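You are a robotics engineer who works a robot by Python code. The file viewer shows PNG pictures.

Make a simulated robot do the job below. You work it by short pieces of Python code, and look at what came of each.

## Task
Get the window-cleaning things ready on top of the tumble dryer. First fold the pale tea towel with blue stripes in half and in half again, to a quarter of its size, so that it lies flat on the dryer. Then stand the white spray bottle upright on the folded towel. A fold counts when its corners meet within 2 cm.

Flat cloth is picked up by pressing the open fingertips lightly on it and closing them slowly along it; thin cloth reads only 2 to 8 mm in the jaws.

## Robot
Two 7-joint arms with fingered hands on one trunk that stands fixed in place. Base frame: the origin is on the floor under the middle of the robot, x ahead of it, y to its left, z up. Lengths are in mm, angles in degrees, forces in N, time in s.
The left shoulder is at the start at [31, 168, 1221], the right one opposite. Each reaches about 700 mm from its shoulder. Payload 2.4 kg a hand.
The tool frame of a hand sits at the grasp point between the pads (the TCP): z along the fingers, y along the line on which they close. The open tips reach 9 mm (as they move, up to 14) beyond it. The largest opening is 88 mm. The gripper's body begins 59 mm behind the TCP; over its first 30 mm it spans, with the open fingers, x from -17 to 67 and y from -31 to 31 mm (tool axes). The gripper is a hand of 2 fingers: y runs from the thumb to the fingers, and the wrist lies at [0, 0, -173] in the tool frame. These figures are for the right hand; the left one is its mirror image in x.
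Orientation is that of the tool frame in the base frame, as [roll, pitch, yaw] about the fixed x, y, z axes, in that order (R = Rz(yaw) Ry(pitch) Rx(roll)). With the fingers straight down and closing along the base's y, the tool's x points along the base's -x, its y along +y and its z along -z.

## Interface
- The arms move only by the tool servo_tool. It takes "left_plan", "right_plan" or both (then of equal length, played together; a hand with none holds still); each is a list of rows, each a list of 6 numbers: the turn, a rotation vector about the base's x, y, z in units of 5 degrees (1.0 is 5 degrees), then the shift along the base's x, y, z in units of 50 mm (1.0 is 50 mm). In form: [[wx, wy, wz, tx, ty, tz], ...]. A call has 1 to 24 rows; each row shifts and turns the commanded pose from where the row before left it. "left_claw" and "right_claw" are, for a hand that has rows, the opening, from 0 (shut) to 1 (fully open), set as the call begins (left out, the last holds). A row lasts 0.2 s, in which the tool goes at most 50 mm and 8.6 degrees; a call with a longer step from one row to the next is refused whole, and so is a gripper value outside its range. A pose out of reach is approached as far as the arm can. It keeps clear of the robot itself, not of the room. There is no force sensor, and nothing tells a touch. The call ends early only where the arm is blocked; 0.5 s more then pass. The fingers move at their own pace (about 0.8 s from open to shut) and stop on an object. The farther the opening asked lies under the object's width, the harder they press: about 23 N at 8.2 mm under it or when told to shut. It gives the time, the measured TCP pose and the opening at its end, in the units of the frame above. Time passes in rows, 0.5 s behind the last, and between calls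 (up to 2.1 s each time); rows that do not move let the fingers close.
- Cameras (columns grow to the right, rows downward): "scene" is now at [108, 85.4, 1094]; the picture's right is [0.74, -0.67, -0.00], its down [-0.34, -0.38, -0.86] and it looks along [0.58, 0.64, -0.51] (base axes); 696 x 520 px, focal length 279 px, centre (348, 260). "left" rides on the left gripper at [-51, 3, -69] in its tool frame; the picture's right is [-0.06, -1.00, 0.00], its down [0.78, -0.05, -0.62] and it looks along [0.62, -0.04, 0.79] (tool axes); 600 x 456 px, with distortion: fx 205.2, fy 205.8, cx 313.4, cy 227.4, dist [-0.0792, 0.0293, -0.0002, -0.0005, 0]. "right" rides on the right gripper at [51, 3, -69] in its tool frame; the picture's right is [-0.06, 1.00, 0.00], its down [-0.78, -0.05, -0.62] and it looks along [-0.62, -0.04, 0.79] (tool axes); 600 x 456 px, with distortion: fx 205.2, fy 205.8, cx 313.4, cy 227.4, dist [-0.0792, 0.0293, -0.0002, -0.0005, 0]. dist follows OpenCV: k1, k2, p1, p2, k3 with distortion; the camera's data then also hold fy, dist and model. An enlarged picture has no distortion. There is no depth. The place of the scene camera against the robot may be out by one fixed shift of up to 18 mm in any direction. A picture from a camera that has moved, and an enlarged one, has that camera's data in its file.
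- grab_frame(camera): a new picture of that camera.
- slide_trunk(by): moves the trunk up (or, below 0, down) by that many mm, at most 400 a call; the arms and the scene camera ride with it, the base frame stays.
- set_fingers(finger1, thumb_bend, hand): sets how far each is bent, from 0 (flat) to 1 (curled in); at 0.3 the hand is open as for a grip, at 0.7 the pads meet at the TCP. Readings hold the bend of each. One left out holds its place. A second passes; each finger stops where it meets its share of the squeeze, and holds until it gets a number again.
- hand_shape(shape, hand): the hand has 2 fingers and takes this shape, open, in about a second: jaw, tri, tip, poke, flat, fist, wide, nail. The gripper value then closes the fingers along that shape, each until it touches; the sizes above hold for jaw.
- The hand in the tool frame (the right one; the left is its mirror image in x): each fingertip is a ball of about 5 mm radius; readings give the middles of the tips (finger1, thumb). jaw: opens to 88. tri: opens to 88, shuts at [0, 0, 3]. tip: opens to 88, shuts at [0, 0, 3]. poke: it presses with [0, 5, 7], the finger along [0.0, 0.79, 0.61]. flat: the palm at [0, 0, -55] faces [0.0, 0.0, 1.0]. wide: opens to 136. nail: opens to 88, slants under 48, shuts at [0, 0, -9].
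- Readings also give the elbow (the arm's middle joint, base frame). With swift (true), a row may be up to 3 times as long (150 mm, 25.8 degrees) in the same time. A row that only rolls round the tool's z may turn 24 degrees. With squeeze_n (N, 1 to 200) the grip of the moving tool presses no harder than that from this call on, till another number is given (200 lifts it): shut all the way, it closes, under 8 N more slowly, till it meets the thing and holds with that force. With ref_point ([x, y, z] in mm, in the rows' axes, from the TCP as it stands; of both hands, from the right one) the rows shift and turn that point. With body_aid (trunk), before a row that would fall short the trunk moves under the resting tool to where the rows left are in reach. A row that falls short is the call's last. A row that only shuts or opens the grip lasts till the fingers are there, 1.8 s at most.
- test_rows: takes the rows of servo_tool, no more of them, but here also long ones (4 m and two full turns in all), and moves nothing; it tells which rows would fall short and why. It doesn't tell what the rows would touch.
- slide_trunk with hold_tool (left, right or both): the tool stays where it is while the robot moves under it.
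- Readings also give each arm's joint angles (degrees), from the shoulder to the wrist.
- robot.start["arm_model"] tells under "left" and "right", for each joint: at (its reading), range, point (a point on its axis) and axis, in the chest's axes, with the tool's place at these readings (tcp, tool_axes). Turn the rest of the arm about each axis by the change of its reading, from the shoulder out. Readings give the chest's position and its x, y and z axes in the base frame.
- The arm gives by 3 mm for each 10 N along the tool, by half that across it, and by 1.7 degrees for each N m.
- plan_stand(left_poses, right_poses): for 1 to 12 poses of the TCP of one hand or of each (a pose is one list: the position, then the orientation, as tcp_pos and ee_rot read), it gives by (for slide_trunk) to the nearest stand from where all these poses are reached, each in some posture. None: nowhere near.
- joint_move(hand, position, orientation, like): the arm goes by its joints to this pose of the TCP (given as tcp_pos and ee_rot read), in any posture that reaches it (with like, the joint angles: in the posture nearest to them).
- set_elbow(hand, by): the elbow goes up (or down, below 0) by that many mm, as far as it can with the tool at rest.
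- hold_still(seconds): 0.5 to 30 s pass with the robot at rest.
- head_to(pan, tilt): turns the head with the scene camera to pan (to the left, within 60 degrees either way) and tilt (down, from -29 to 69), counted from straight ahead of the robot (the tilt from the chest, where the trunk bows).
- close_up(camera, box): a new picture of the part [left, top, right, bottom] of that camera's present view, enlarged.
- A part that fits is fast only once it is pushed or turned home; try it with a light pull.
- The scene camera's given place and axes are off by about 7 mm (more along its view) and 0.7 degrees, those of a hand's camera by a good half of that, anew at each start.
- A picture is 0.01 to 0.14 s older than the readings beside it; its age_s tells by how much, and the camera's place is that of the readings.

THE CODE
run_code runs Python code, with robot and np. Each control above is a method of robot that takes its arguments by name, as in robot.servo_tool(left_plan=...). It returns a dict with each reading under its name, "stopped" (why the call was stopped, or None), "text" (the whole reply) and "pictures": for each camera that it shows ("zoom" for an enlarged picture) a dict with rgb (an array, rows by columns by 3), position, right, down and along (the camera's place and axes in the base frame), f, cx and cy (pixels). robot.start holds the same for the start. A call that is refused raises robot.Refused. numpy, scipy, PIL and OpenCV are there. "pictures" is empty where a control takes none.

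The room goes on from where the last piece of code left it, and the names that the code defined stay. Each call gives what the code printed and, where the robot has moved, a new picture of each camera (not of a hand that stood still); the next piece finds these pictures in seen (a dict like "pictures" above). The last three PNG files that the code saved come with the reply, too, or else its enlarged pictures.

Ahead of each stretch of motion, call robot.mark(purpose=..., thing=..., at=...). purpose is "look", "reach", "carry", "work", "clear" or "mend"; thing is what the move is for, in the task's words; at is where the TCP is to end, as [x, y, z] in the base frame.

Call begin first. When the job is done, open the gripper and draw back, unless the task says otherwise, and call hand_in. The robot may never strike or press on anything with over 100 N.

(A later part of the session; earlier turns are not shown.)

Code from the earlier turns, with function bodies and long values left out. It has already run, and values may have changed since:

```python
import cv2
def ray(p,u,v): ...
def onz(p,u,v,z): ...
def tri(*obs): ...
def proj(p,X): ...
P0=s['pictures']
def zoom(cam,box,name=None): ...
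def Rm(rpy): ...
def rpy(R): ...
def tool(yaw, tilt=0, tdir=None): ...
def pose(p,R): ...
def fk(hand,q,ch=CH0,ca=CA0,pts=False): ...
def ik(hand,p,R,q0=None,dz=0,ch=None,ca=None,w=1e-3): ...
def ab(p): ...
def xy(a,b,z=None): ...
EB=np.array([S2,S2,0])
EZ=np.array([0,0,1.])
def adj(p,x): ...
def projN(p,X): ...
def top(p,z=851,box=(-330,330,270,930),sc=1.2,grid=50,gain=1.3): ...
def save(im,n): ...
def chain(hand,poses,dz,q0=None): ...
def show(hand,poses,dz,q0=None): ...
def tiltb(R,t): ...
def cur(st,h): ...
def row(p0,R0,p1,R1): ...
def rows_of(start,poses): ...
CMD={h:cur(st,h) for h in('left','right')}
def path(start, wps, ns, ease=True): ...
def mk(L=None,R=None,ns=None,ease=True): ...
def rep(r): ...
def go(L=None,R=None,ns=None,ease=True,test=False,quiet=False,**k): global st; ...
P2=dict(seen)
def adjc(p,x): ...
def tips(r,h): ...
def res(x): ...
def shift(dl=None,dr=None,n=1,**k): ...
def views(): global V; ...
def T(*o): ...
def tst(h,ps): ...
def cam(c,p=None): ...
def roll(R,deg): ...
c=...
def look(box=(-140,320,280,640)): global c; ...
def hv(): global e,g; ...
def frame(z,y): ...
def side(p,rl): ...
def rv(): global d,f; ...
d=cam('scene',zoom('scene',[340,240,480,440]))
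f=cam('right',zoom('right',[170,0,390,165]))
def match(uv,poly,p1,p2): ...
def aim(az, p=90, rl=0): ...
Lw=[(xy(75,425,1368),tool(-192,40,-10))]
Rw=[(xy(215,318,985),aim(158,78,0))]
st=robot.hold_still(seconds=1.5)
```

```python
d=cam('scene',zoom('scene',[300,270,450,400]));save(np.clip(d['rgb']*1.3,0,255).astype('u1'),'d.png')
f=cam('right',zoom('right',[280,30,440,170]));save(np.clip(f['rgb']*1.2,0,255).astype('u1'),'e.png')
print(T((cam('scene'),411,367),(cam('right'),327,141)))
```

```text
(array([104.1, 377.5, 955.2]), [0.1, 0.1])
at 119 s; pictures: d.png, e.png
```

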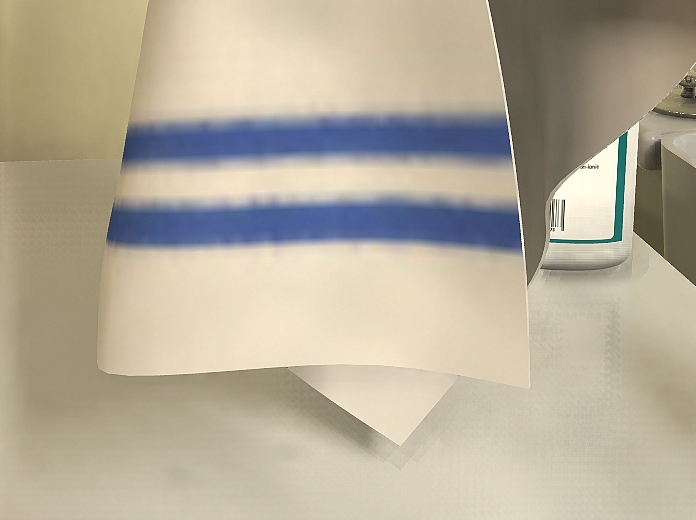

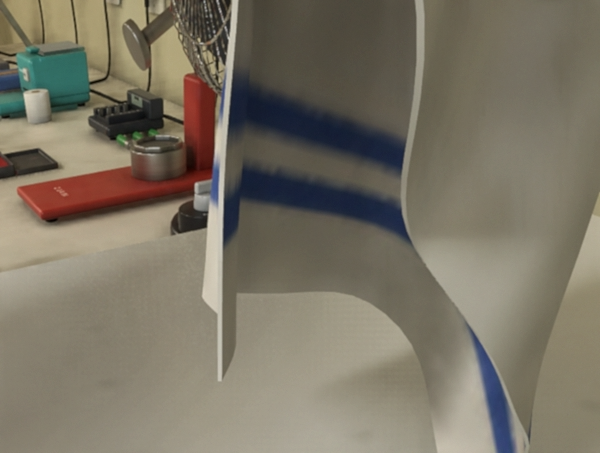

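```python
C,er=T((d,529,388),(f,220,380));print(C,er,T((d,522,251),(f,224,243)))
for uv in [(490,380),(450,372),(400,366)]: print(match(uv,[(220,380),(228,368),(235,350),(237,293)],d,f))
RG=aim(152,82,0)
h_=np.array([np.cos(np.radians(152)),np.sin(np.radians(152)),0])
Ga=C+h_*(13-4)+[0,0,14]-np.array([1.7,1.4,-2.2])
G=xy(*Ga)-xy(0.2,-2,1)
robot.mark(purpose='mend',thing='tea towel, take the corner of its long edge',at=list(G))
r=go(R=[(G-RG[:,2]*45,RG),(G,RG)],ns=[3,4],right_claw=.36)
def rv():
    global d,f
    u,v=proj(cam('scene'),cur(st,'right')[0]);u=int(u);v=int(v)
    d=cam('scene',zoom('scene',[u-60,v-50,u+60,v+45]));save(np.clip(d['rgb']*1.3,0,255).astype('u1'),'d.png')
    f=cam('right',zoom('right',[210,130,430,300]));save(np.clip(f['rgb']*1.2,0,255).astype('u1'),'e.png')
if r: rv()
```

```text
[114.3 381.4 953.2] [0.6, 0.6] (array([111.7, 382.6, 987.9]), [1.2, 1.2])
(array([107. , 387.4, 951.6]), [0.0, 0.0])
(array([ 98.9, 393.8, 950.6]), [0.0, 0.0])
(array([ 87.9, 400.8, 948.9]), [0.1, 0.1])
left ab [  73.9  422.1 1368. ] d [-1.1 -2.9  0. ] drot [-0.2  0.3 -0.1] w 0.0 tips [[0.7, 6.6, 5.0], [-0.2, 2.6, 0.7]] elb [-183.  350. 1314.] q [ -23.  124.   86.   89.  109. -101.  -64.]
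right ab [103.4 385.1 968. ] d [-1.1 -1.2 -0.4] drot [-0.   0.1 -0. ] w 31.1 tips [[-0.3, 20.8, 3.9], [0.5, -21.9, 2.3]] elb [255.  54. 960.] q [ 42.  -1. -48.  77. 100. -62.  20.]
t 120.5 stopped None chest [20.3, 1.8, 1160.9]
at 121 s; pictures: scene, right, d.png, e.png
```

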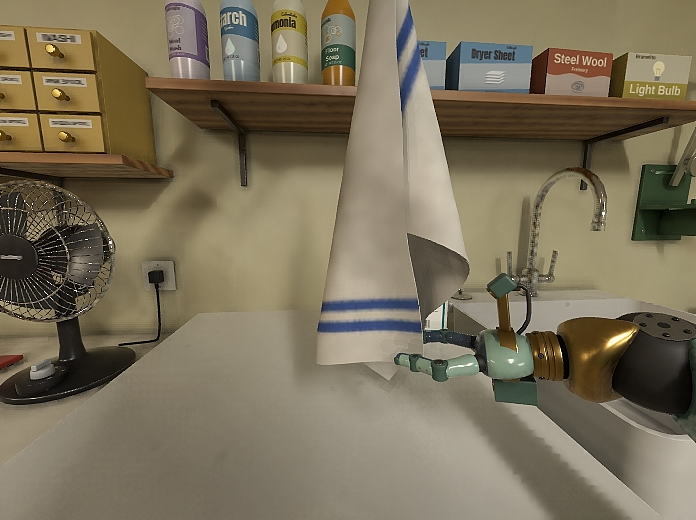

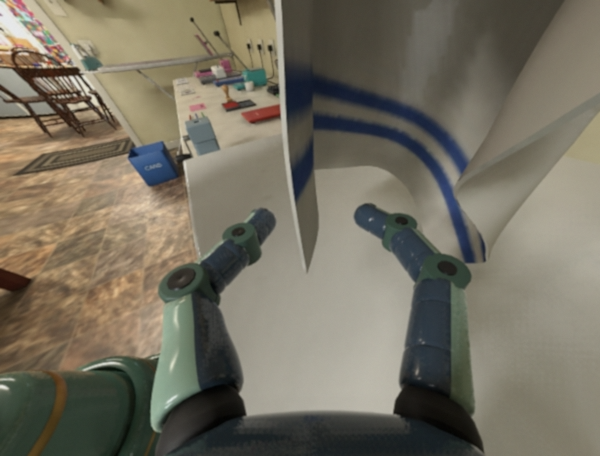

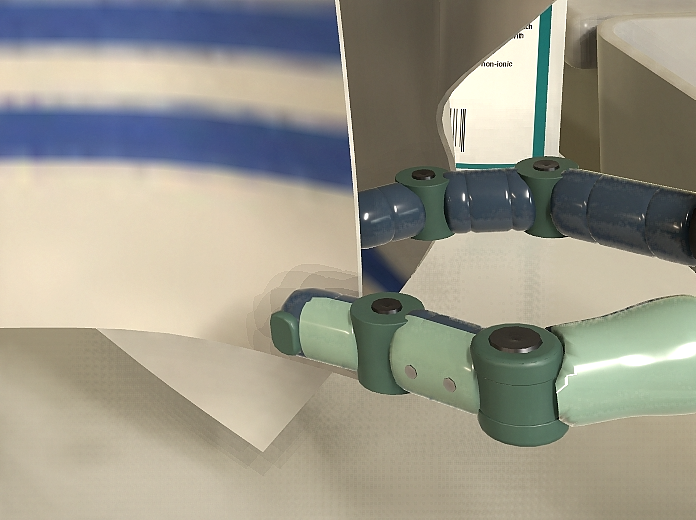

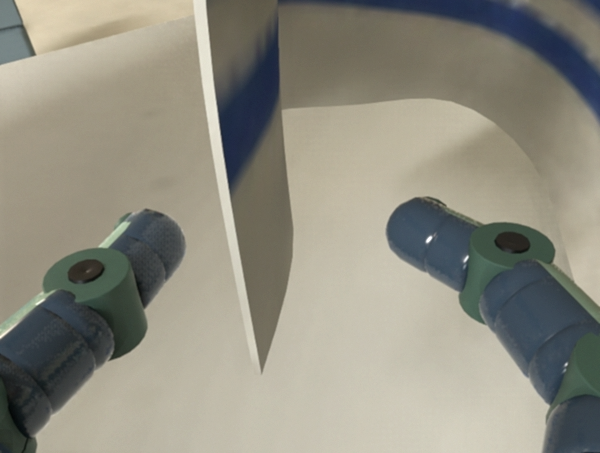

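```python
r=go(R=[(G,RG)],ns=[1],right_claw=0,squeeze_n=12)
rv()
print([(ab(t),proj(d,t)) for t in tips(st,'right')])
```

```text
left ab [  73.8  422.1 1368. ] d [-1.2 -2.9  0. ] drot [-0.2  0.3 -0.1] w 0.0 tips [[0.7, 6.6, 5.0], [-0.2, 2.6, 0.7]] elb [-183.  350. 1314.] q [ -23.  124.   86.   90.  109. -101.  -64.]
right ab [103.7 384.9 967.9] d [-0.8 -1.3 -0.5] drot [-0.   0.1 -0. ] w 0.0 tips [[0.2, 7.1, 5.0], [0.1, -3.5, 5.1]] elb [255.  54. 960.] q [ 42.  -1. -48.  77. 100. -62.  20.]
t 125.0 stopped None chest [20.3, 1.8, 1161.0]
[(array([102.6, 393.6, 967.4]), array([327.8, 258.2])), (array([ 97.5, 384.2, 967.3]), array([315.3, 284.5]))]
at 125 s; pictures: scene, right, d.png, e.png
```

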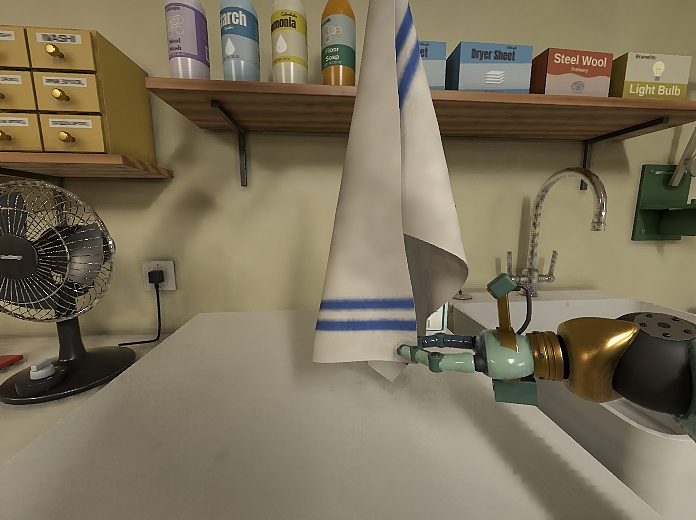

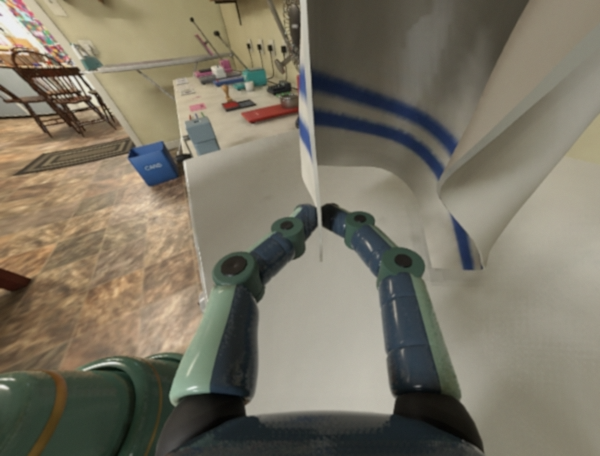

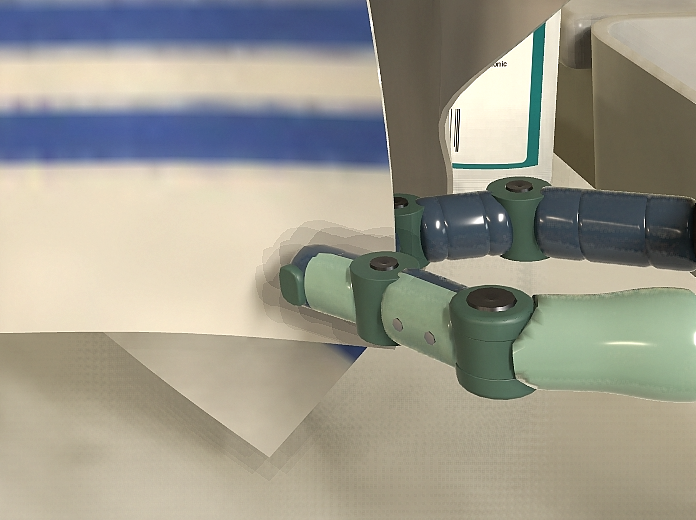

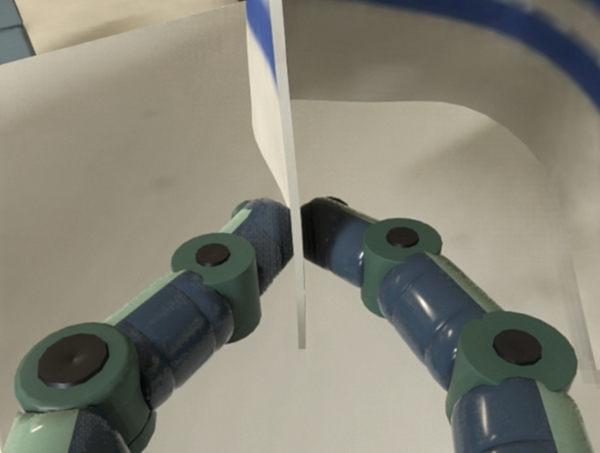

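```python
S0=cam('scene',P0['scene']);L0=cam('left',P0['left'])
print('fan knob',T((S0,134,243),(L0,119,180)))
print('sharpener top',T((S0,8,318),(L0,252,232)))
print('fan hub',T((S0,78,143),(cam('scene',P2['scene']),62,106),(cam('scene'),12,257)))
print('counter corner', [ab(onz(S0,33,468,z_)) for z_ in(760,790,810)])
save(np.hstack([top(S0,z=800,box=(-700,-200,200,900),sc=1),top(L0,z=800,box=(-700,-200,200,900),sc=1),top(L0,z=1000,box=(-700,-200,200,900),sc=1)]),'t.png')
for u,v in[(167,150),(160,115),(165,175),(130,75)]:
    o,dd=ray(S0,u,v);print([ab(o+dd*t).round() for t in(500,600,700)])
```

```text
fan knob (array([-506.1,  684.4,  809.8]), [0.4, 0.4])
sharpener top (array([-408.4,  391.5,  845.9]), [30.3, 30.3])
fan hub (array([-538.1,  695.3, 1023.1]), [1.6, 0.4, 1.2])
counter corner [array([-338.7,  263.7,  760. ]), array([-309. ,  252.6,  790. ]), array([-289.2,  245.2,  810. ])]
[array([-268.,  547., 1037.]), array([-323.,  629., 1022.]), array([-378.,  712., 1008.])]
[array([-267.,  553., 1081.]), array([-322.,  637., 1075.]), array([-376.,  720., 1070.])]
[array([-275.,  535., 1004.]), array([-332.,  615.,  983.]), array([-388.,  695.,  963.])]
[array([-283.,  543., 1126.]), array([-341.,  624., 1129.]), array([-398.,  706., 1133.])]
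at 125 s; pictures: t.png
```

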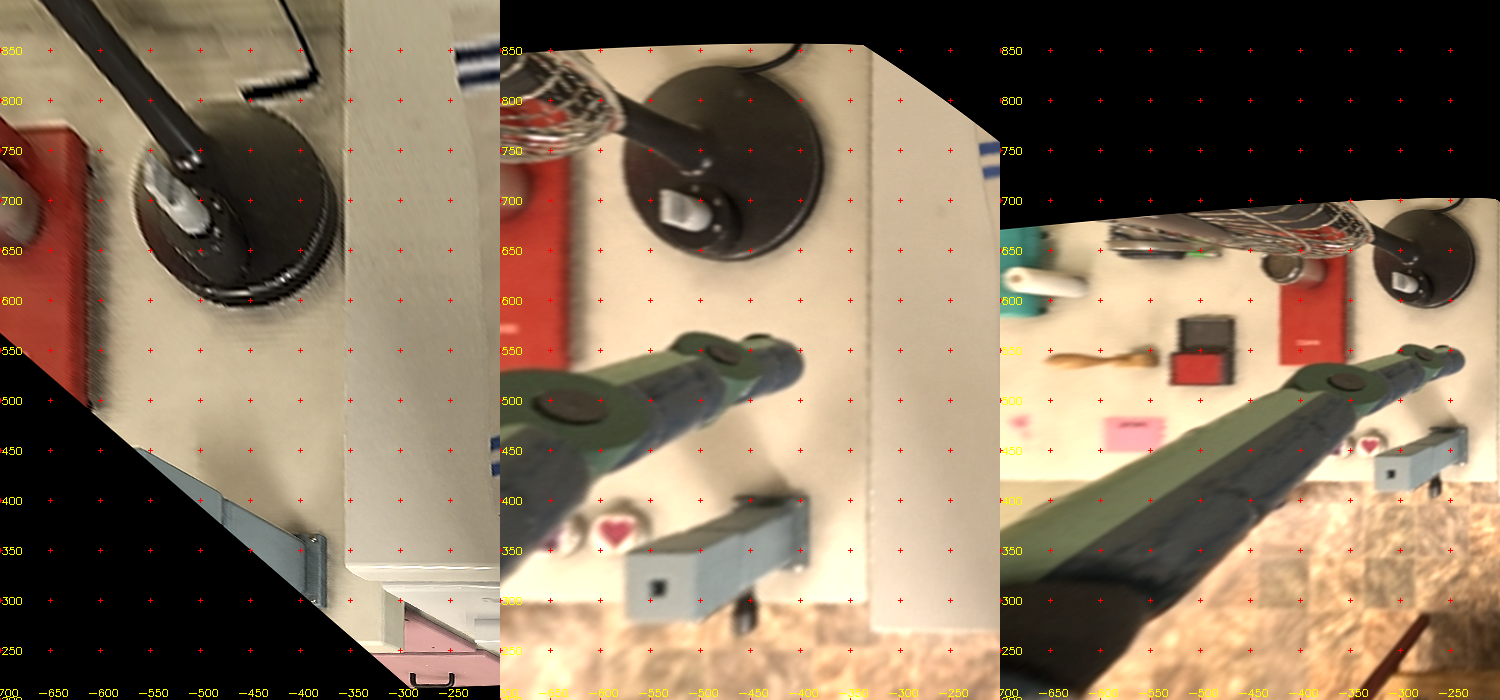

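```python
Lw=[(xy(-40,402,1338),tool(-143,42,-15)),(xy(-128,378,1268),tool(-94,45,-25)),(xy(-163,368,1185),tool(-45,45,-35))]
Rw=[(xy(160,375,1020),aim(165,60)),(xy(214,366,1100),aim(175,32)),(xy(231,364,1180),tiltb(aim(180,8),15))]
robot.mark(purpose='work',thing='tea towel, first fold',at=list(Lw[-1][0]))
r=go(L=Lw,R=Rw,ns=[8,7,8])
if r: st=robot.head_to(pan=42,tilt=22)
```

```text
left ab [-163.9  364.2 1183. ] d [-0.9 -3.8 -2. ] drot [-0.2  0.   0.1] w 0.0 tips [[0.7, 6.6, 5.0], [-0.2, 2.6, 0.7]] elb [-363.  166. 1143.] q [104. 135. -56. 119. 138. -94.  45.]
right ab [ 230.9  364.2 1180.7] d [-0.1  0.2  0.7] drot [-0.2 -0.1 -0.3] w 0.0 tips [[-0.5, 5.6, 4.6], [-0.1, -3.5, 5.0]] elb [ 319.  106. 1226.] q [ 106.    1.  -64.   67.   92. -102.   24.]
t 131.1 stopped None chest [18.7, 2.4, 1158.0]
at 132 s; pictures: scene, right, left
```

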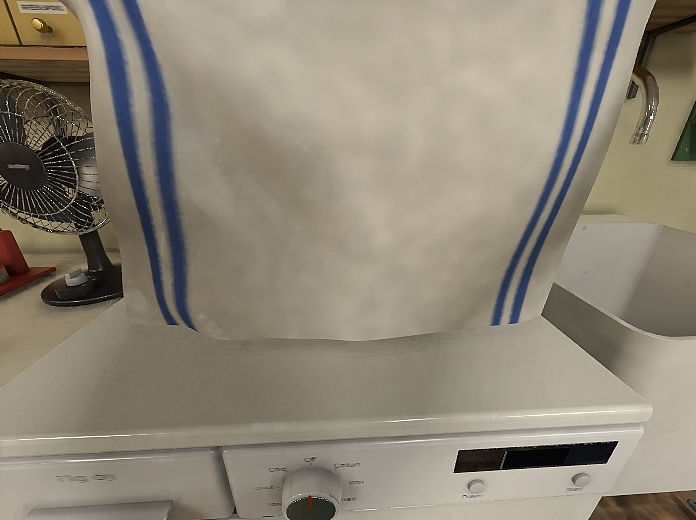

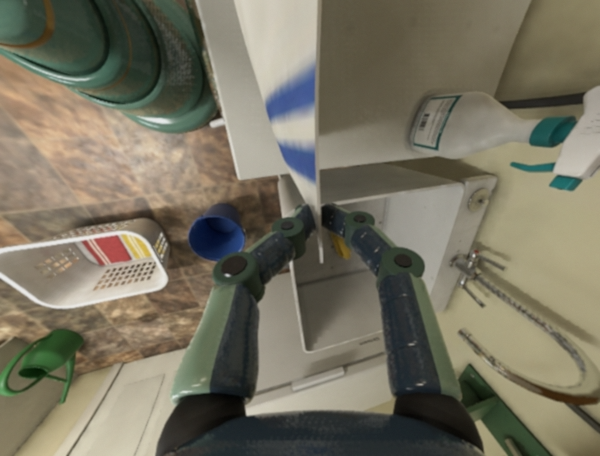

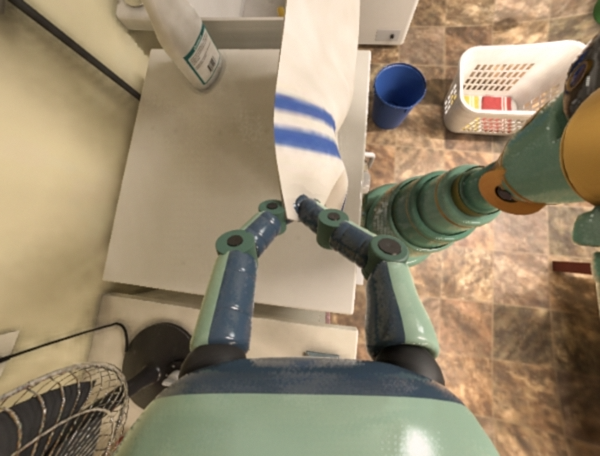

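```python
d=cam('scene',zoom('scene',[105,240,265,360]));save(np.clip(d['rgb']*1.5,0,255).astype('u1'),'d.png')
e=cam('scene',zoom('scene',[440,240,600,360]));save(np.clip(e['rgb']*1.5,0,255).astype('u1'),'e.png')
g=cam('left',zoom('left',[250,60,400,260]));save(cv2.resize(g['rgb'],None,fx=1.4,fy=1.4,interpolation=cv2.INTER_CUBIC),'g.png')
S=cam('scene')
def onb(p,u,v,b):
    o,dd=ray(p,u,v);return ab(o+dd*(b-o@EB)/(dd@EB))
for uv in[(131,324),(200,333),(350,341),(541,315)]: print([onb(S,*uv,b) for b in(340,365)])
```

```text
[array([-148.4,  340. ,  926. ]), array([-169.,  365.,  909.])]
[array([-95.7, 340. , 914.7]), array([-109.7,  365. ,  896.3])]
[array([ 31.3, 340. , 900.5]), array([ 33. , 365. , 880.4])]
[array([202.4, 340. , 921.3]), array([225.5, 365. , 903.7])]
at 133 s; pictures: d.png, e.png, g.png
```

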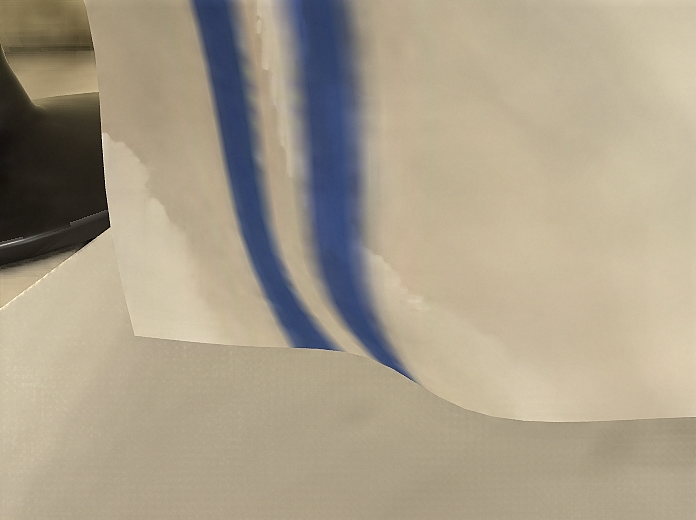

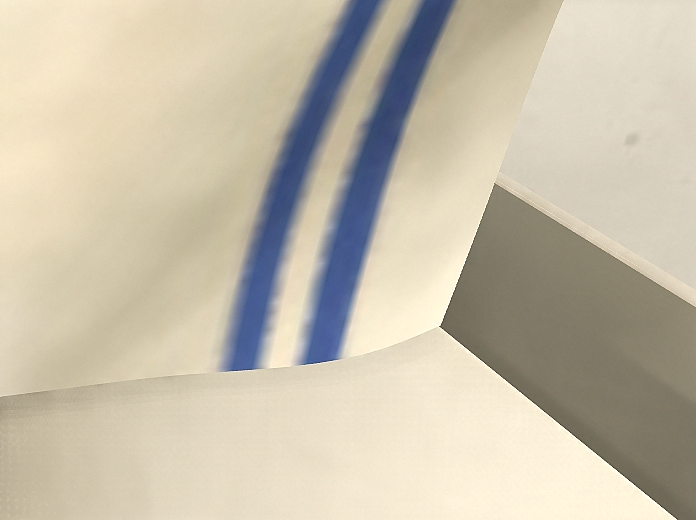

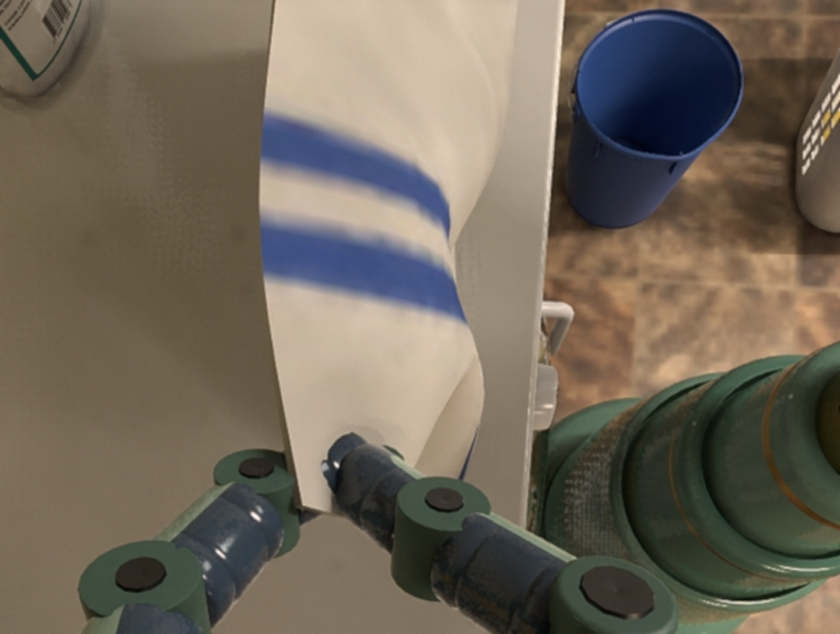

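```python
d1,e1=d,e;pl1=cur(st,'left')[0];pr1=cur(st,'right')[0]
shift((0,0,-18),(0,0,-18),n=4)
st=robot.hold_still(seconds=1)
d=cam('scene',zoom('scene',[105,260,265,380]));e=cam('scene',zoom('scene',[440,260,600,380]))
save(np.clip(d['rgb']*1.5,0,255).astype('u1'),'d.png');save(np.clip(e['rgb']*1.5,0,255).astype('u1'),'e.png')
```

```text
left ab [-164.   365.  1166.7] d [-1.  -3.  -0.3] drot [-0.1 -0.1  0.1] w 0.0 tips [[0.7, 6.6, 5.0], [-0.2, 2.6, 0.7]] elb [-363.  160. 1137.] q [105. 137. -60. 121. 136. -92.  43.]
right ab [ 231.6  361.6 1164.7] d [ 0.6 -2.4  2.7] drot [-0.2 -0.1 -0.3] w 0.0 tips [[-0.5, 5.6, 4.6], [-0.1, -3.5, 5.0]] elb [ 325.  103. 1216.] q [ 103.    3.  -64.   71.   91. -101.   25.]
t 134.1 stopped None chest [18.8, 2.3, 1158.0]
at 135 s; pictures: scene, right, left, d.png, e.png
```

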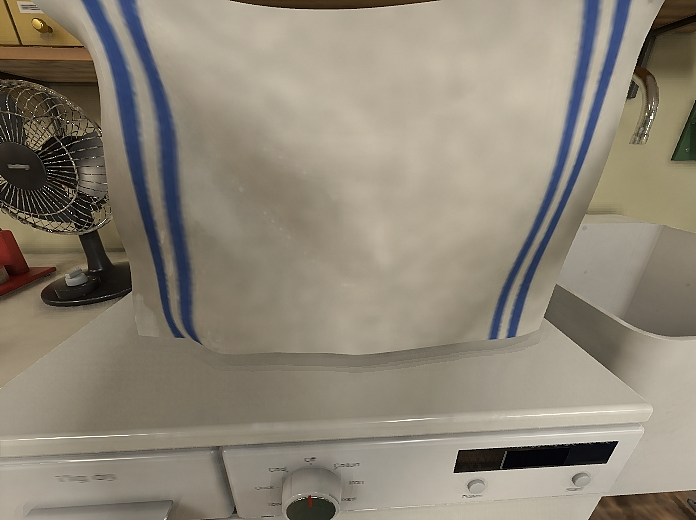

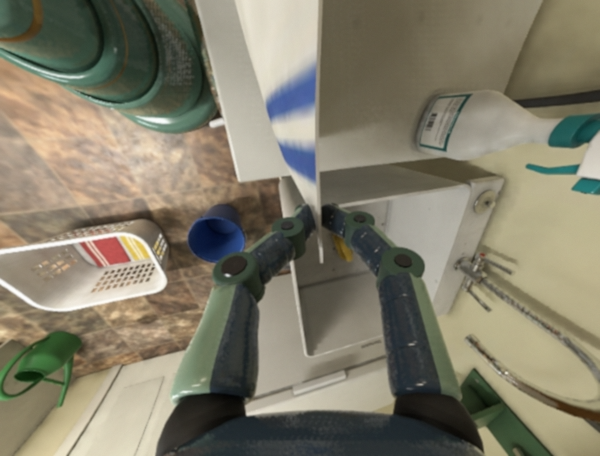

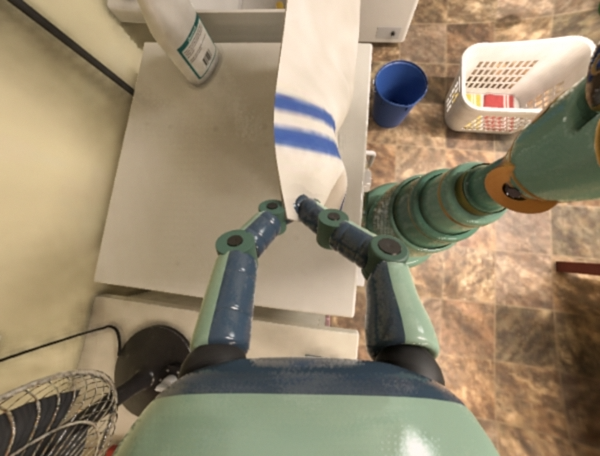

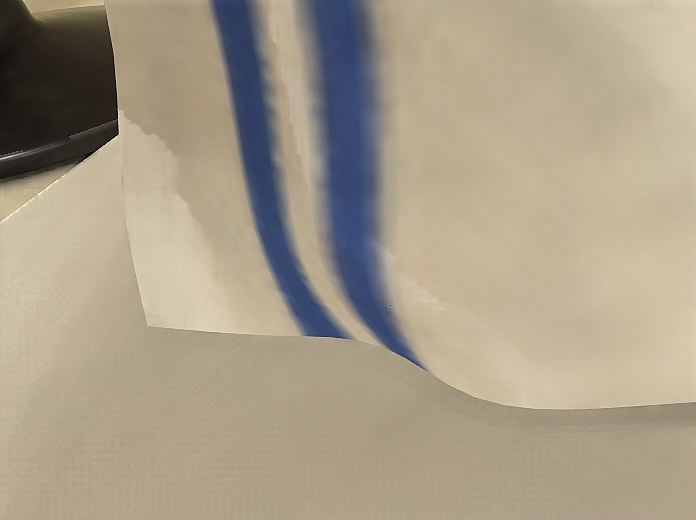

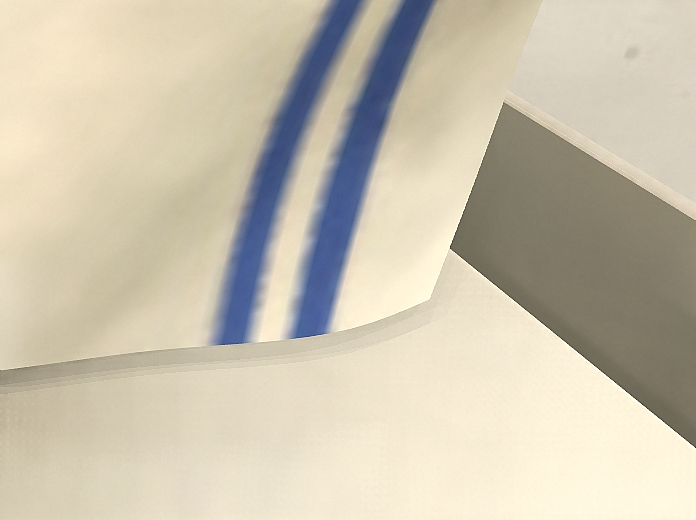

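```python
def shifted(p,dv): q=dict(p);q['position']=p['position']+dv;return q
dl_=cur(st,'left')[0]-pl1;dr_=cur(st,'right')[0]-pr1;print(dl_,dr_)
for nm,p1,p2 in[('corner',(134,336),(147,326)),('outer',(292,348),(305,335)),('inner',(417,383),(429,372))]:
    print(nm,T((shifted(d1,dl_),*p1),(d,*p2)))
for nm,p1,p2 in[('corner',(440,326),(430,299)),('outer',(341,359),(328,334))]:
    print(nm,T((shifted(e1,dr_),*p1),(e,*p2)))
```

```text
[  0.3   0.8 -16.4] [ -1.4  -2.4 -15.6]
corner (array([-134.9,  328.5,  923.4]), [1.0, 1.0])
outer (array([-109.4,  330.1,  918.8]), [0.7, 0.7])
inner (array([-81.8, 317. , 919.7]), [0.5, 0.5])
corner (array([233.4, 370.2, 882.4]), [0.3, 0.3])
outer (array([198.1, 355.4, 885. ]), [0.7, 0.7])
at 135 s; pictures: none, as the robot has not moved
```

```python
d=cam('scene',zoom('scene',[120,275,236,362]))
im=d['rgb'].astype(float);lo,hi=np.percentile(im.mean(2),[15,99.5])
save(np.clip((im-lo*.9)/(hi-lo*.9)*235,0,255).astype('u1'),'d.png')
```

```text
at 135 s; pictures: d.png
```

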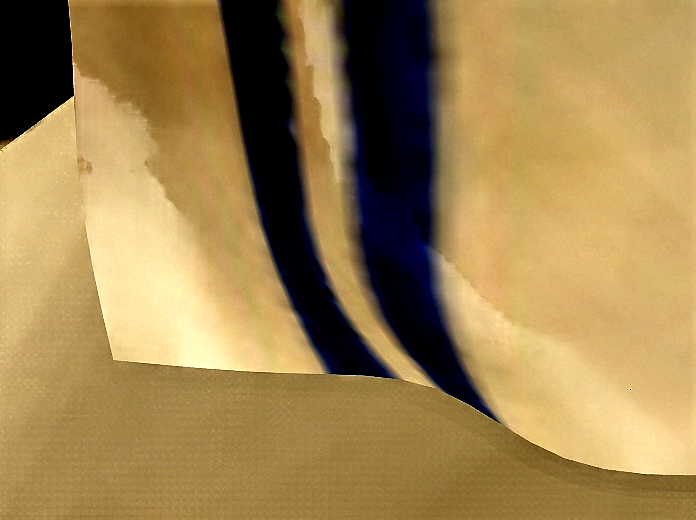

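```python
def raw(dl,dr,**k):
    global st
    kw={}
    for h,ds in(('left',dl),('right',dr)):
        if ds is not None:
            kw[h+'_plan']=[[0,0,0]+[float(v) for v in xy(*q)/50] for q in ds]
    st=robot.servo_tool(**kw,**k)
    for h,ds in(('left',dl),('right',dr)):
        if ds is not None: CMD[h]=(CMD[h][0]+xy(*np.sum(ds,0)),CMD[h][1])
    rep(st)
robot.mark(purpose='mend',thing='tea towel, shake out the turned-up strip',at=list(CMD['left'][0]+xy(4,20,30)))
sq=[(0,45,35),(0,0,0),(0,-60,30),(0,70,-45),(0,-70,45),(0,70,-45),(0,-35,10),(0,0,0)]
sl=[(4,45,35)]+sq[1:]
sr=[(0,30,35),(0,0,0),(0,-25,20),(0,30,-30),(0,-30,30),(0,30,-30),(0,-15,5),(0,0,0)]
raw(sl,sr,swift=True)
st=robot.hold_still(seconds=1.5)
d=cam('scene',zoom('scene',[95,220,255,340]));save(np.clip(d['rgb']*1.5,0,255).astype('u1'),'d.png')
```

```text
left ab [-159.1  384.8 1195.1] d [-0.1 -3.2 -1.9] drot [-0.1 -0.1  0.1] w 0.0 tips [[0.7, 6.6, 5.0], [-0.2, 2.6, 0.7]] elb [-359.  186. 1156.] q [100. 131. -53. 114. 137. -94.  45.]
right ab [ 232.3  382.2 1190.6] d [ 1.3 -1.8 -1.4] drot [-0.2 -0.1 -0.3] w 0.0 tips [[-0.5, 5.6, 4.6], [-0.1, -3.5, 5.0]] elb [ 295.  121. 1236.] q [ 108.   -4.  -62.   57.   90. -103.   18.]
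t 137.3 stopped None chest [19.0, 2.6, 1158.0]
at 139 s; pictures: scene, right, left, d.png
```

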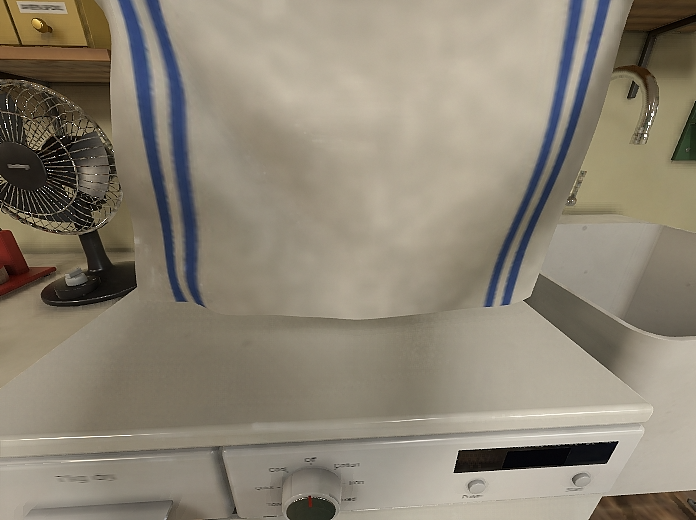

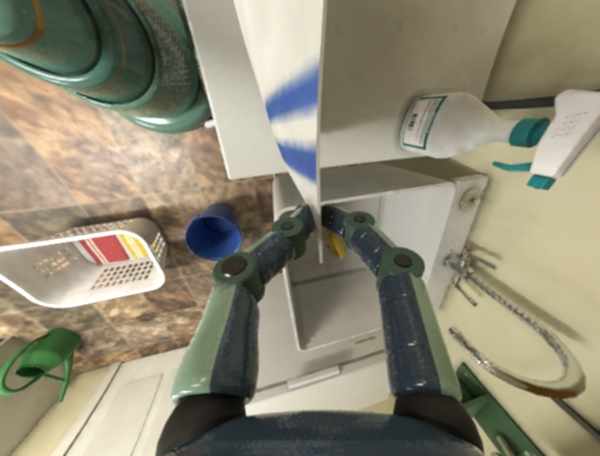

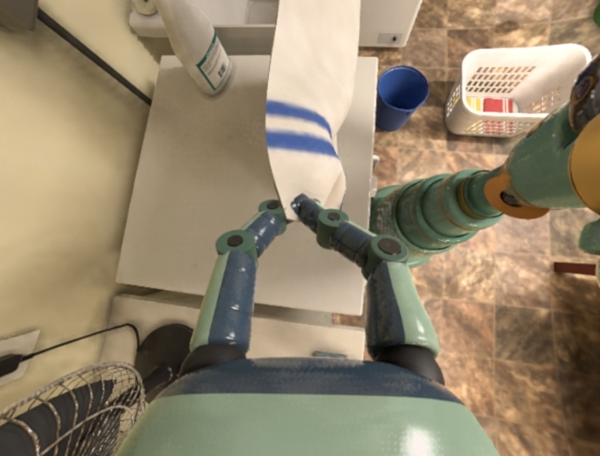

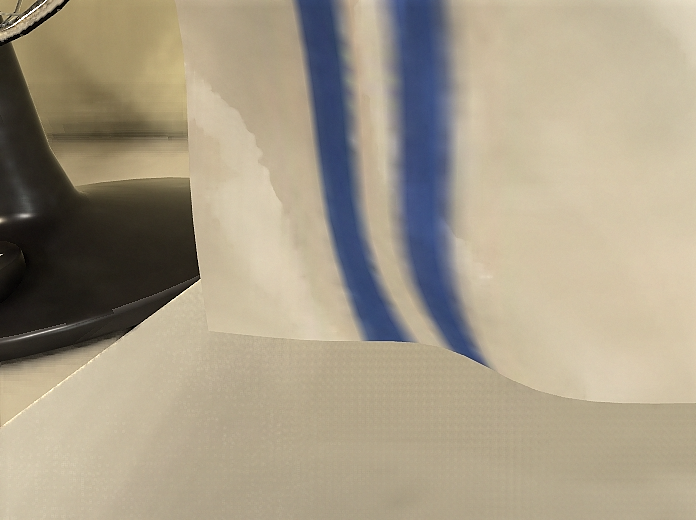

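```python
robot.mark(purpose='look',thing='back of the tea towel corner',at=list(CMD['left'][0]))
r=go(L=[(CMD['left'][0],tool(12,38,-60))],ns=[9])
if r:
    L_=cam('left');u,v=proj(L_,xy(-120,355,945));print(u,v);u=int(u);v=int(v)
    g=cam('left',zoom('left',[max(u-70,0),max(v-55,0),u+70,v+55]));save(np.clip(cv2.resize(g['rgb'],None,fx=1.4,fy=1.4,interpolation=cv2.INTER_CUBIC)*1.1,0,255).astype('u1'),'g.png')
```

```text
left ab [-159.9  384.3 1195.9] d [-0.9 -3.7 -1.1] drot [ 0.3 -0.   0.1] w 0.0 tips [[0.7, 6.6, 5.0], [-0.2, 2.6, 0.7]] elb [-348.  191. 1239.] q [ 73. 132. -47. 106. 149. -98.  95.]
right ab [ 232.3  382.6 1190.5] d [ 1.3 -1.4 -1.5] drot [-0.2 -0.1 -0.3] w 0.0 tips [[-0.5, 5.6, 4.6], [-0.1, -3.5, 5.0]] elb [ 296.  121. 1236.] q [ 108.   -4.  -62.   57.   90. -103.   18.]
t 141.4 stopped None chest [21.0, 2.5, 1159.9]
345.610148703581 218.2536273443975
at 142 s; pictures: scene, left, g.png
```

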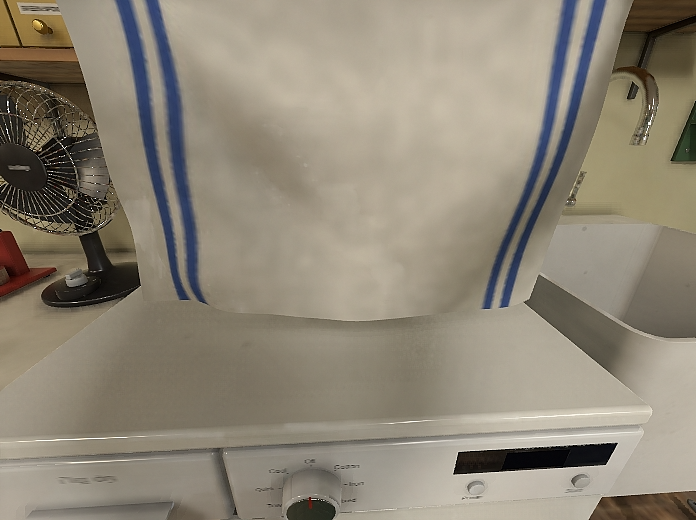

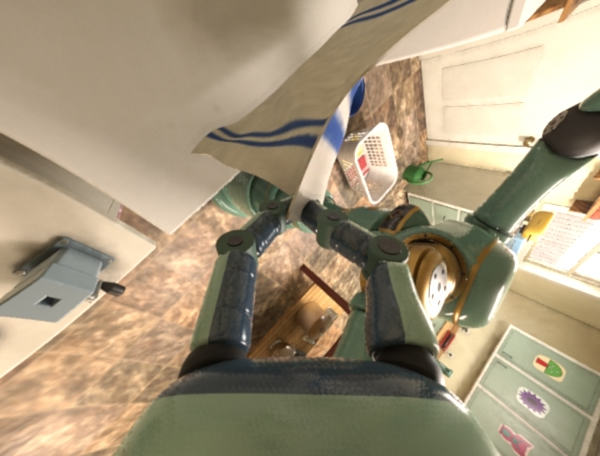

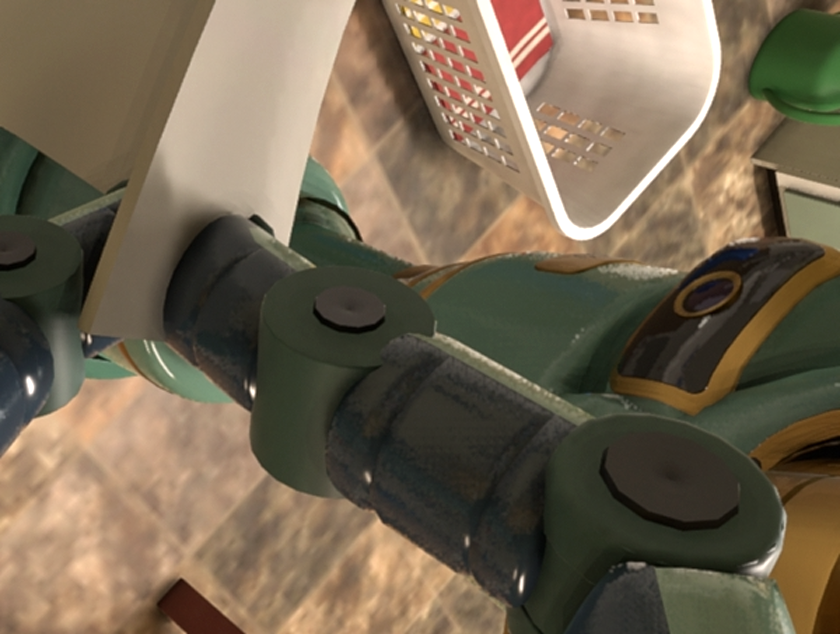

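```python
g=cam('left',zoom('left',[175,95,285,178]));save(np.clip(cv2.resize(g['rgb'],None,fx=1.5,fy=1.5,interpolation=cv2.INTER_CUBIC)*1.2,0,255).astype('u1'),'g.png')
d=cam('scene',zoom('scene',[120,240,250,340]));save(np.clip(d['rgb']*1.5,0,255).astype('u1'),'d.png')
```

```text
at 143 s; pictures: g.png, d.png
```

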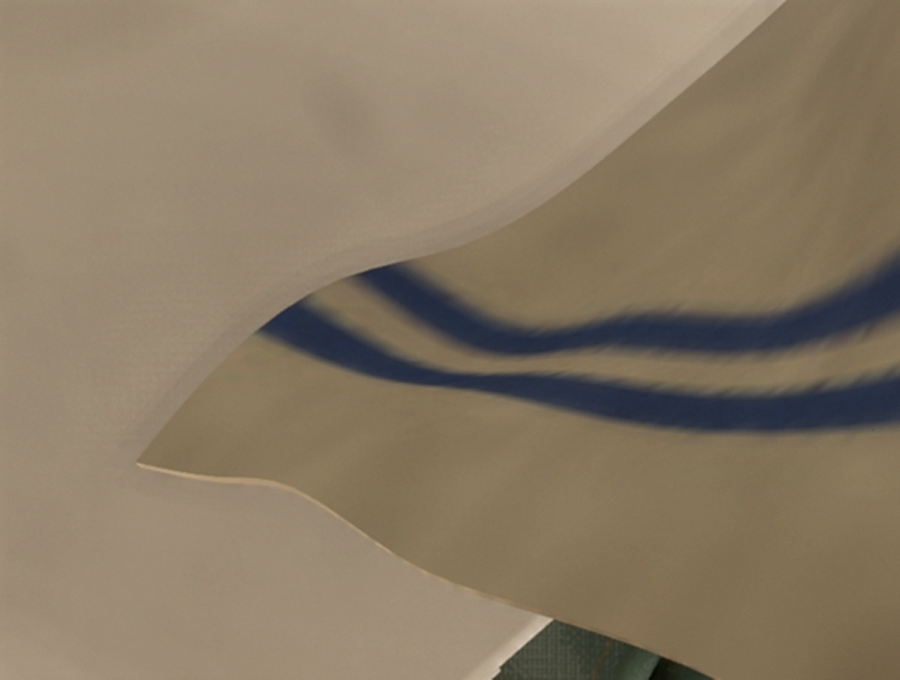

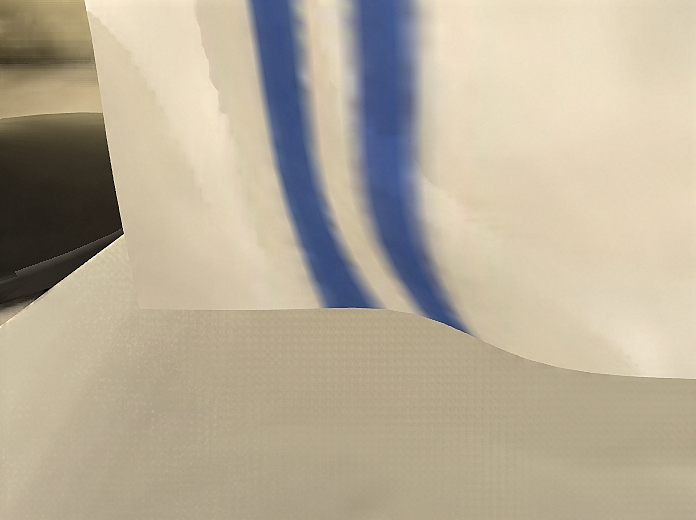

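```python
k=1/1.5
for nm,p1,p2 in[('corner',(139,308),(137,464)),('outer a',(324,307),(260,331)),('outer b',(378,308),(306,297)),('inner a',(424,316),(352,275)),('inner b',(474,337),(403,262))]:
    print(nm,T((d,*p1),(g,p2[0]*k,p2[1]*k)))
print(ab(tips(st,'left')[0]))
poly=np.array([(137,464),(200,478),(275,483),(320,505),(420,568),(550,617),(715,680)])*k
for uv in[(133,275),(124,225),(115,170),(105,115),(95,55),(86,5)]: print(match(uv,poly,d,g))
poly=np.array([(403,262),(460,247),(520,218),(600,160),(700,75),(786,0)])*k
for uv in[(520,357),(580,372),(640,377),(690,379)]: print('low',match(uv,poly,d,g))
```

```text
corner (array([-169.8,  391.2,  921.6]), [0.5, 0.5])
outer a (array([-137.7,  394.7,  918.8]), [0.3, 0.3])
outer b (array([-127.3,  394.2,  918.5]), [0.3, 0.3])
inner a (array([-118. ,  392.4,  917.5]), [0.3, 0.3])
inner b (array([-108. ,  388.7,  914.5]), [0.6, 0.6])
[-161.5  386.2 1188. ]
(array([-162.9,  383.7,  932.9]), [0.0, 0.0])
(array([-162. ,  384.1,  943. ]), [0.0, 0.0])
(array([-160.6,  384.1,  953.9]), [0.0, 0.0])
(array([-159.7,  384.6,  964.3]), [0.0, 0.0])
(array([-159.5,  386. ,  975. ]), [0.2, 0.2])
(array([-159.6,  387.4,  983.7]), [0.4, 0.4])
low (array([-97.3, 384.2, 912.7]), [0.0, 0.0])
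low (array([-85.6, 381.7, 910.6]), [0.0, 0.0])
low (array([-74.3, 380.7, 909.6]), [0.0, 0.0])
low (array([-65. , 380.3, 909.1]), [0.1, 0.1])
at 143 s; pictures: none, as the robot has not moved
```

```python
def RT(t,yw=-45): return tool(yw,t,45)
Lw=[(xy(-275,346,1160),tool(-45,45,-40)),(xy(-275,356,1143),tool(-45,45,-40))]
Rw=[(xy(126,343,1156),RT(15)),(xy(126,352,1140),RT(15))]
robot.mark(purpose='work',thing='tea towel, first fold',at=list(xy(-275,515,965)))
r=go(L=Lw[:1],R=Rw[:1],ns=[11])
st=robot.head_to(pan=55,tilt=28)
print(tst('right',[(xy(126,385,1116),RT(18)),(xy(126,449,1048),RT(32)),(xy(126,514,963),RT(48)),(xy(126,445,915),RT(45)),(xy(126,367,866),RT(42))]))
print(tst('left',[(xy(-275,388,1120),tool(-47,45,-38)),(xy(-275,452,1052),tool(-58,45,-27)),(xy(-275,518,965),tool(-70,45,-15)),(xy(-275,445,915),tool(-85,45,-5)),(xy(-275,367,866),tool(-90,45,0))]))
```

```text
left ab [-275.3  342.1 1160.1] d [-0.3 -3.9  0.1] drot [-0.1 -0.   0.1] w 0.0 tips [[0.7, 6.6, 5.0], [-0.2, 2.6, 0.7]] elb [-361.  139. 1129.] q [ 108.  142.  -60.  100.  136. -115.   27.]
right ab [ 126.4  342.9 1157. ] d [ 0.4 -0.1  1. ] drot [ 0.1  0.4 -0.1] w 0.0 tips [[-0.5, 5.6, 4.6], [-0.1, -3.5, 5.0]] elb [ 289.  122. 1237.] q [109.  -6. -70.  84.  92. -99.  47.]
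t 145.9 stopped None chest [19.2, 1.4, 1160.4]
every row is in reach
every row is in reach
at 147 s; pictures: scene, right, left
```

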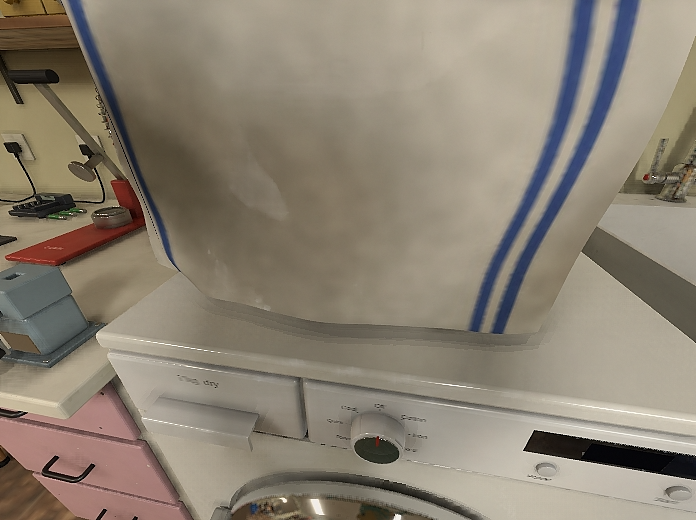

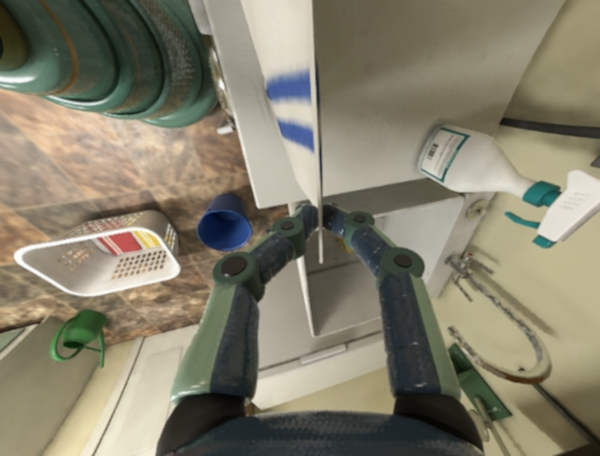

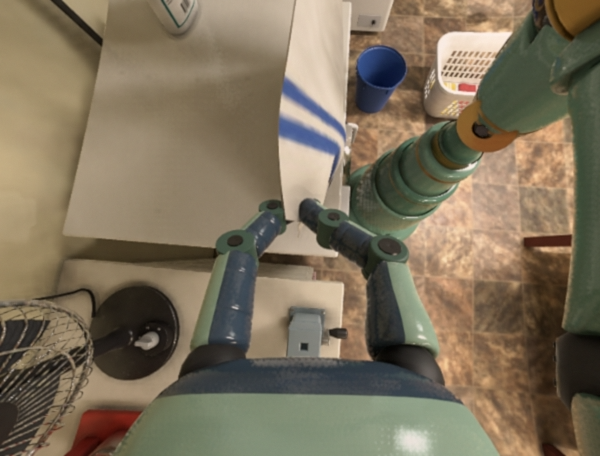

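```python
d=cam('scene',zoom('scene',[110,190,290,330]));save(np.clip(d['rgb']*1.5,0,255).astype('u1'),'d.png')
S=cam('scene')
print('corner',[ab(onz(S,160,263,z_)) for z_ in(885,895,905)])
for uv,z_ in(((178,270),888),((205,297),882),((260,309),876),((350,325),872),((470,331),880),((538,332),882)): print(uv,ab(onz(S,*uv,z_)))
print('dryer FL',ab(onz(S,97,338,847)))
L_=cam('left')
print('sharpener',T((S,18,277),(L_,305,347)),[ab(onz(L_,u,v,890)) for u,v in((288,357),(322,357),(322,325),(290,325))])
```

```text
corner [array([-283.5,  388.9,  885. ]), array([-267. ,  373.6,  895. ]), array([-250.5,  358.3,  905. ])]
(178, 270) [-246.1  373.3  888. ]
(205, 297) [-190.5  338.5  882. ]
(260, 309) [-131.2  336.8  876. ]
(350, 325) [-40.2 333.4 872. ]
(470, 331) [ 66.  334.6 880. ]
(538, 332) [122.7 340.9 882. ]
dryer FL [-292.9  299.1  847. ]
sharpener (array([-461.1,  351.7,  867.9]), [4.2, 4.2]) [array([-472.3,  375. ,  890. ]), array([-467.8,  318.2,  890. ]), array([-415.3,  321.9,  890. ]), array([-419.4,  375.6,  890. ])]
at 147 s; pictures: d.png
```

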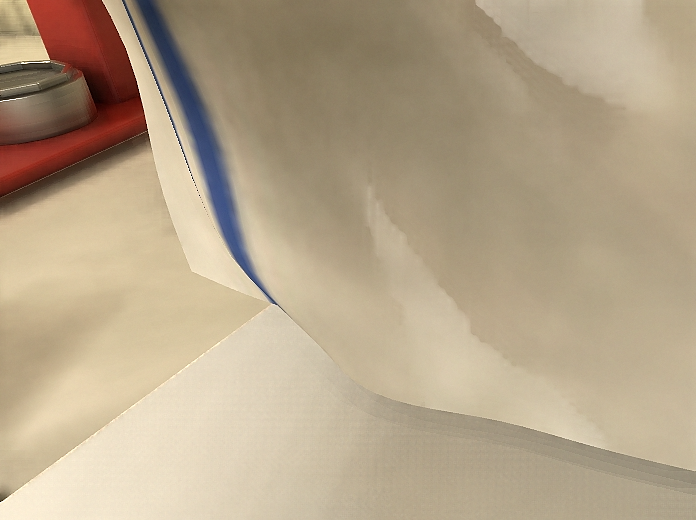

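```python
Lw=[(xy(-275,362,1143),tool(-42,45,-42)),(xy(-275,402,1116),tool(-42,45,-42)),(xy(-275,466,1050),tool(-52,45,-32)),(xy(-275,528,966),tool(-66,45,-18))]
Rw=[(xy(126,356,1139),RT(15)),(xy(126,394,1112),RT(20)),(xy(126,456,1046),RT(35)),(xy(126,518,962),RT(50))]
robot.mark(purpose='work',thing='tea towel, first fold',at=list(Lw[-1][0]))
r=go(L=Lw,R=Rw,ns=[2,4,5,5])
def look(box=(-340,200,280,620),zb=[70,150,600,400],z=853):
    global c
    c=cam('scene',zoom('scene',zb));save(np.clip(c['rgb']*1.3,0,255).astype('u1'),'d.png')
    save(top(c,z=z,box=box,sc=2),'t.png')
if r: look()
```

```text
left ab [-276.3  525.3  965.8] d [-1.3 -2.7 -0.2] drot [ 0.2  0.1 -0.2] w 0.0 tips [[0.7, 6.6, 5.0], [-0.9, 2.2, 0.2]] elb [-340.  223. 1075.] q [ 126.  129. -105.   78.  110.  -79.  -27.]
right ab [124.3 517.  961.8] d [-1.7 -1.  -0.2] drot [-0.1 -0.1 -0.2] w 0.0 tips [[-0.5, 5.6, 4.6], [-0.1, -3.5, 5.0]] elb [ 237.  158. 1102.] q [ 82. -18. -94.  58.  44. -45.  50.]
t 151.0 stopped None chest [20.0, 2.7, 1160.7]
at 151 s; pictures: scene, right, left, d.png, t.png
```

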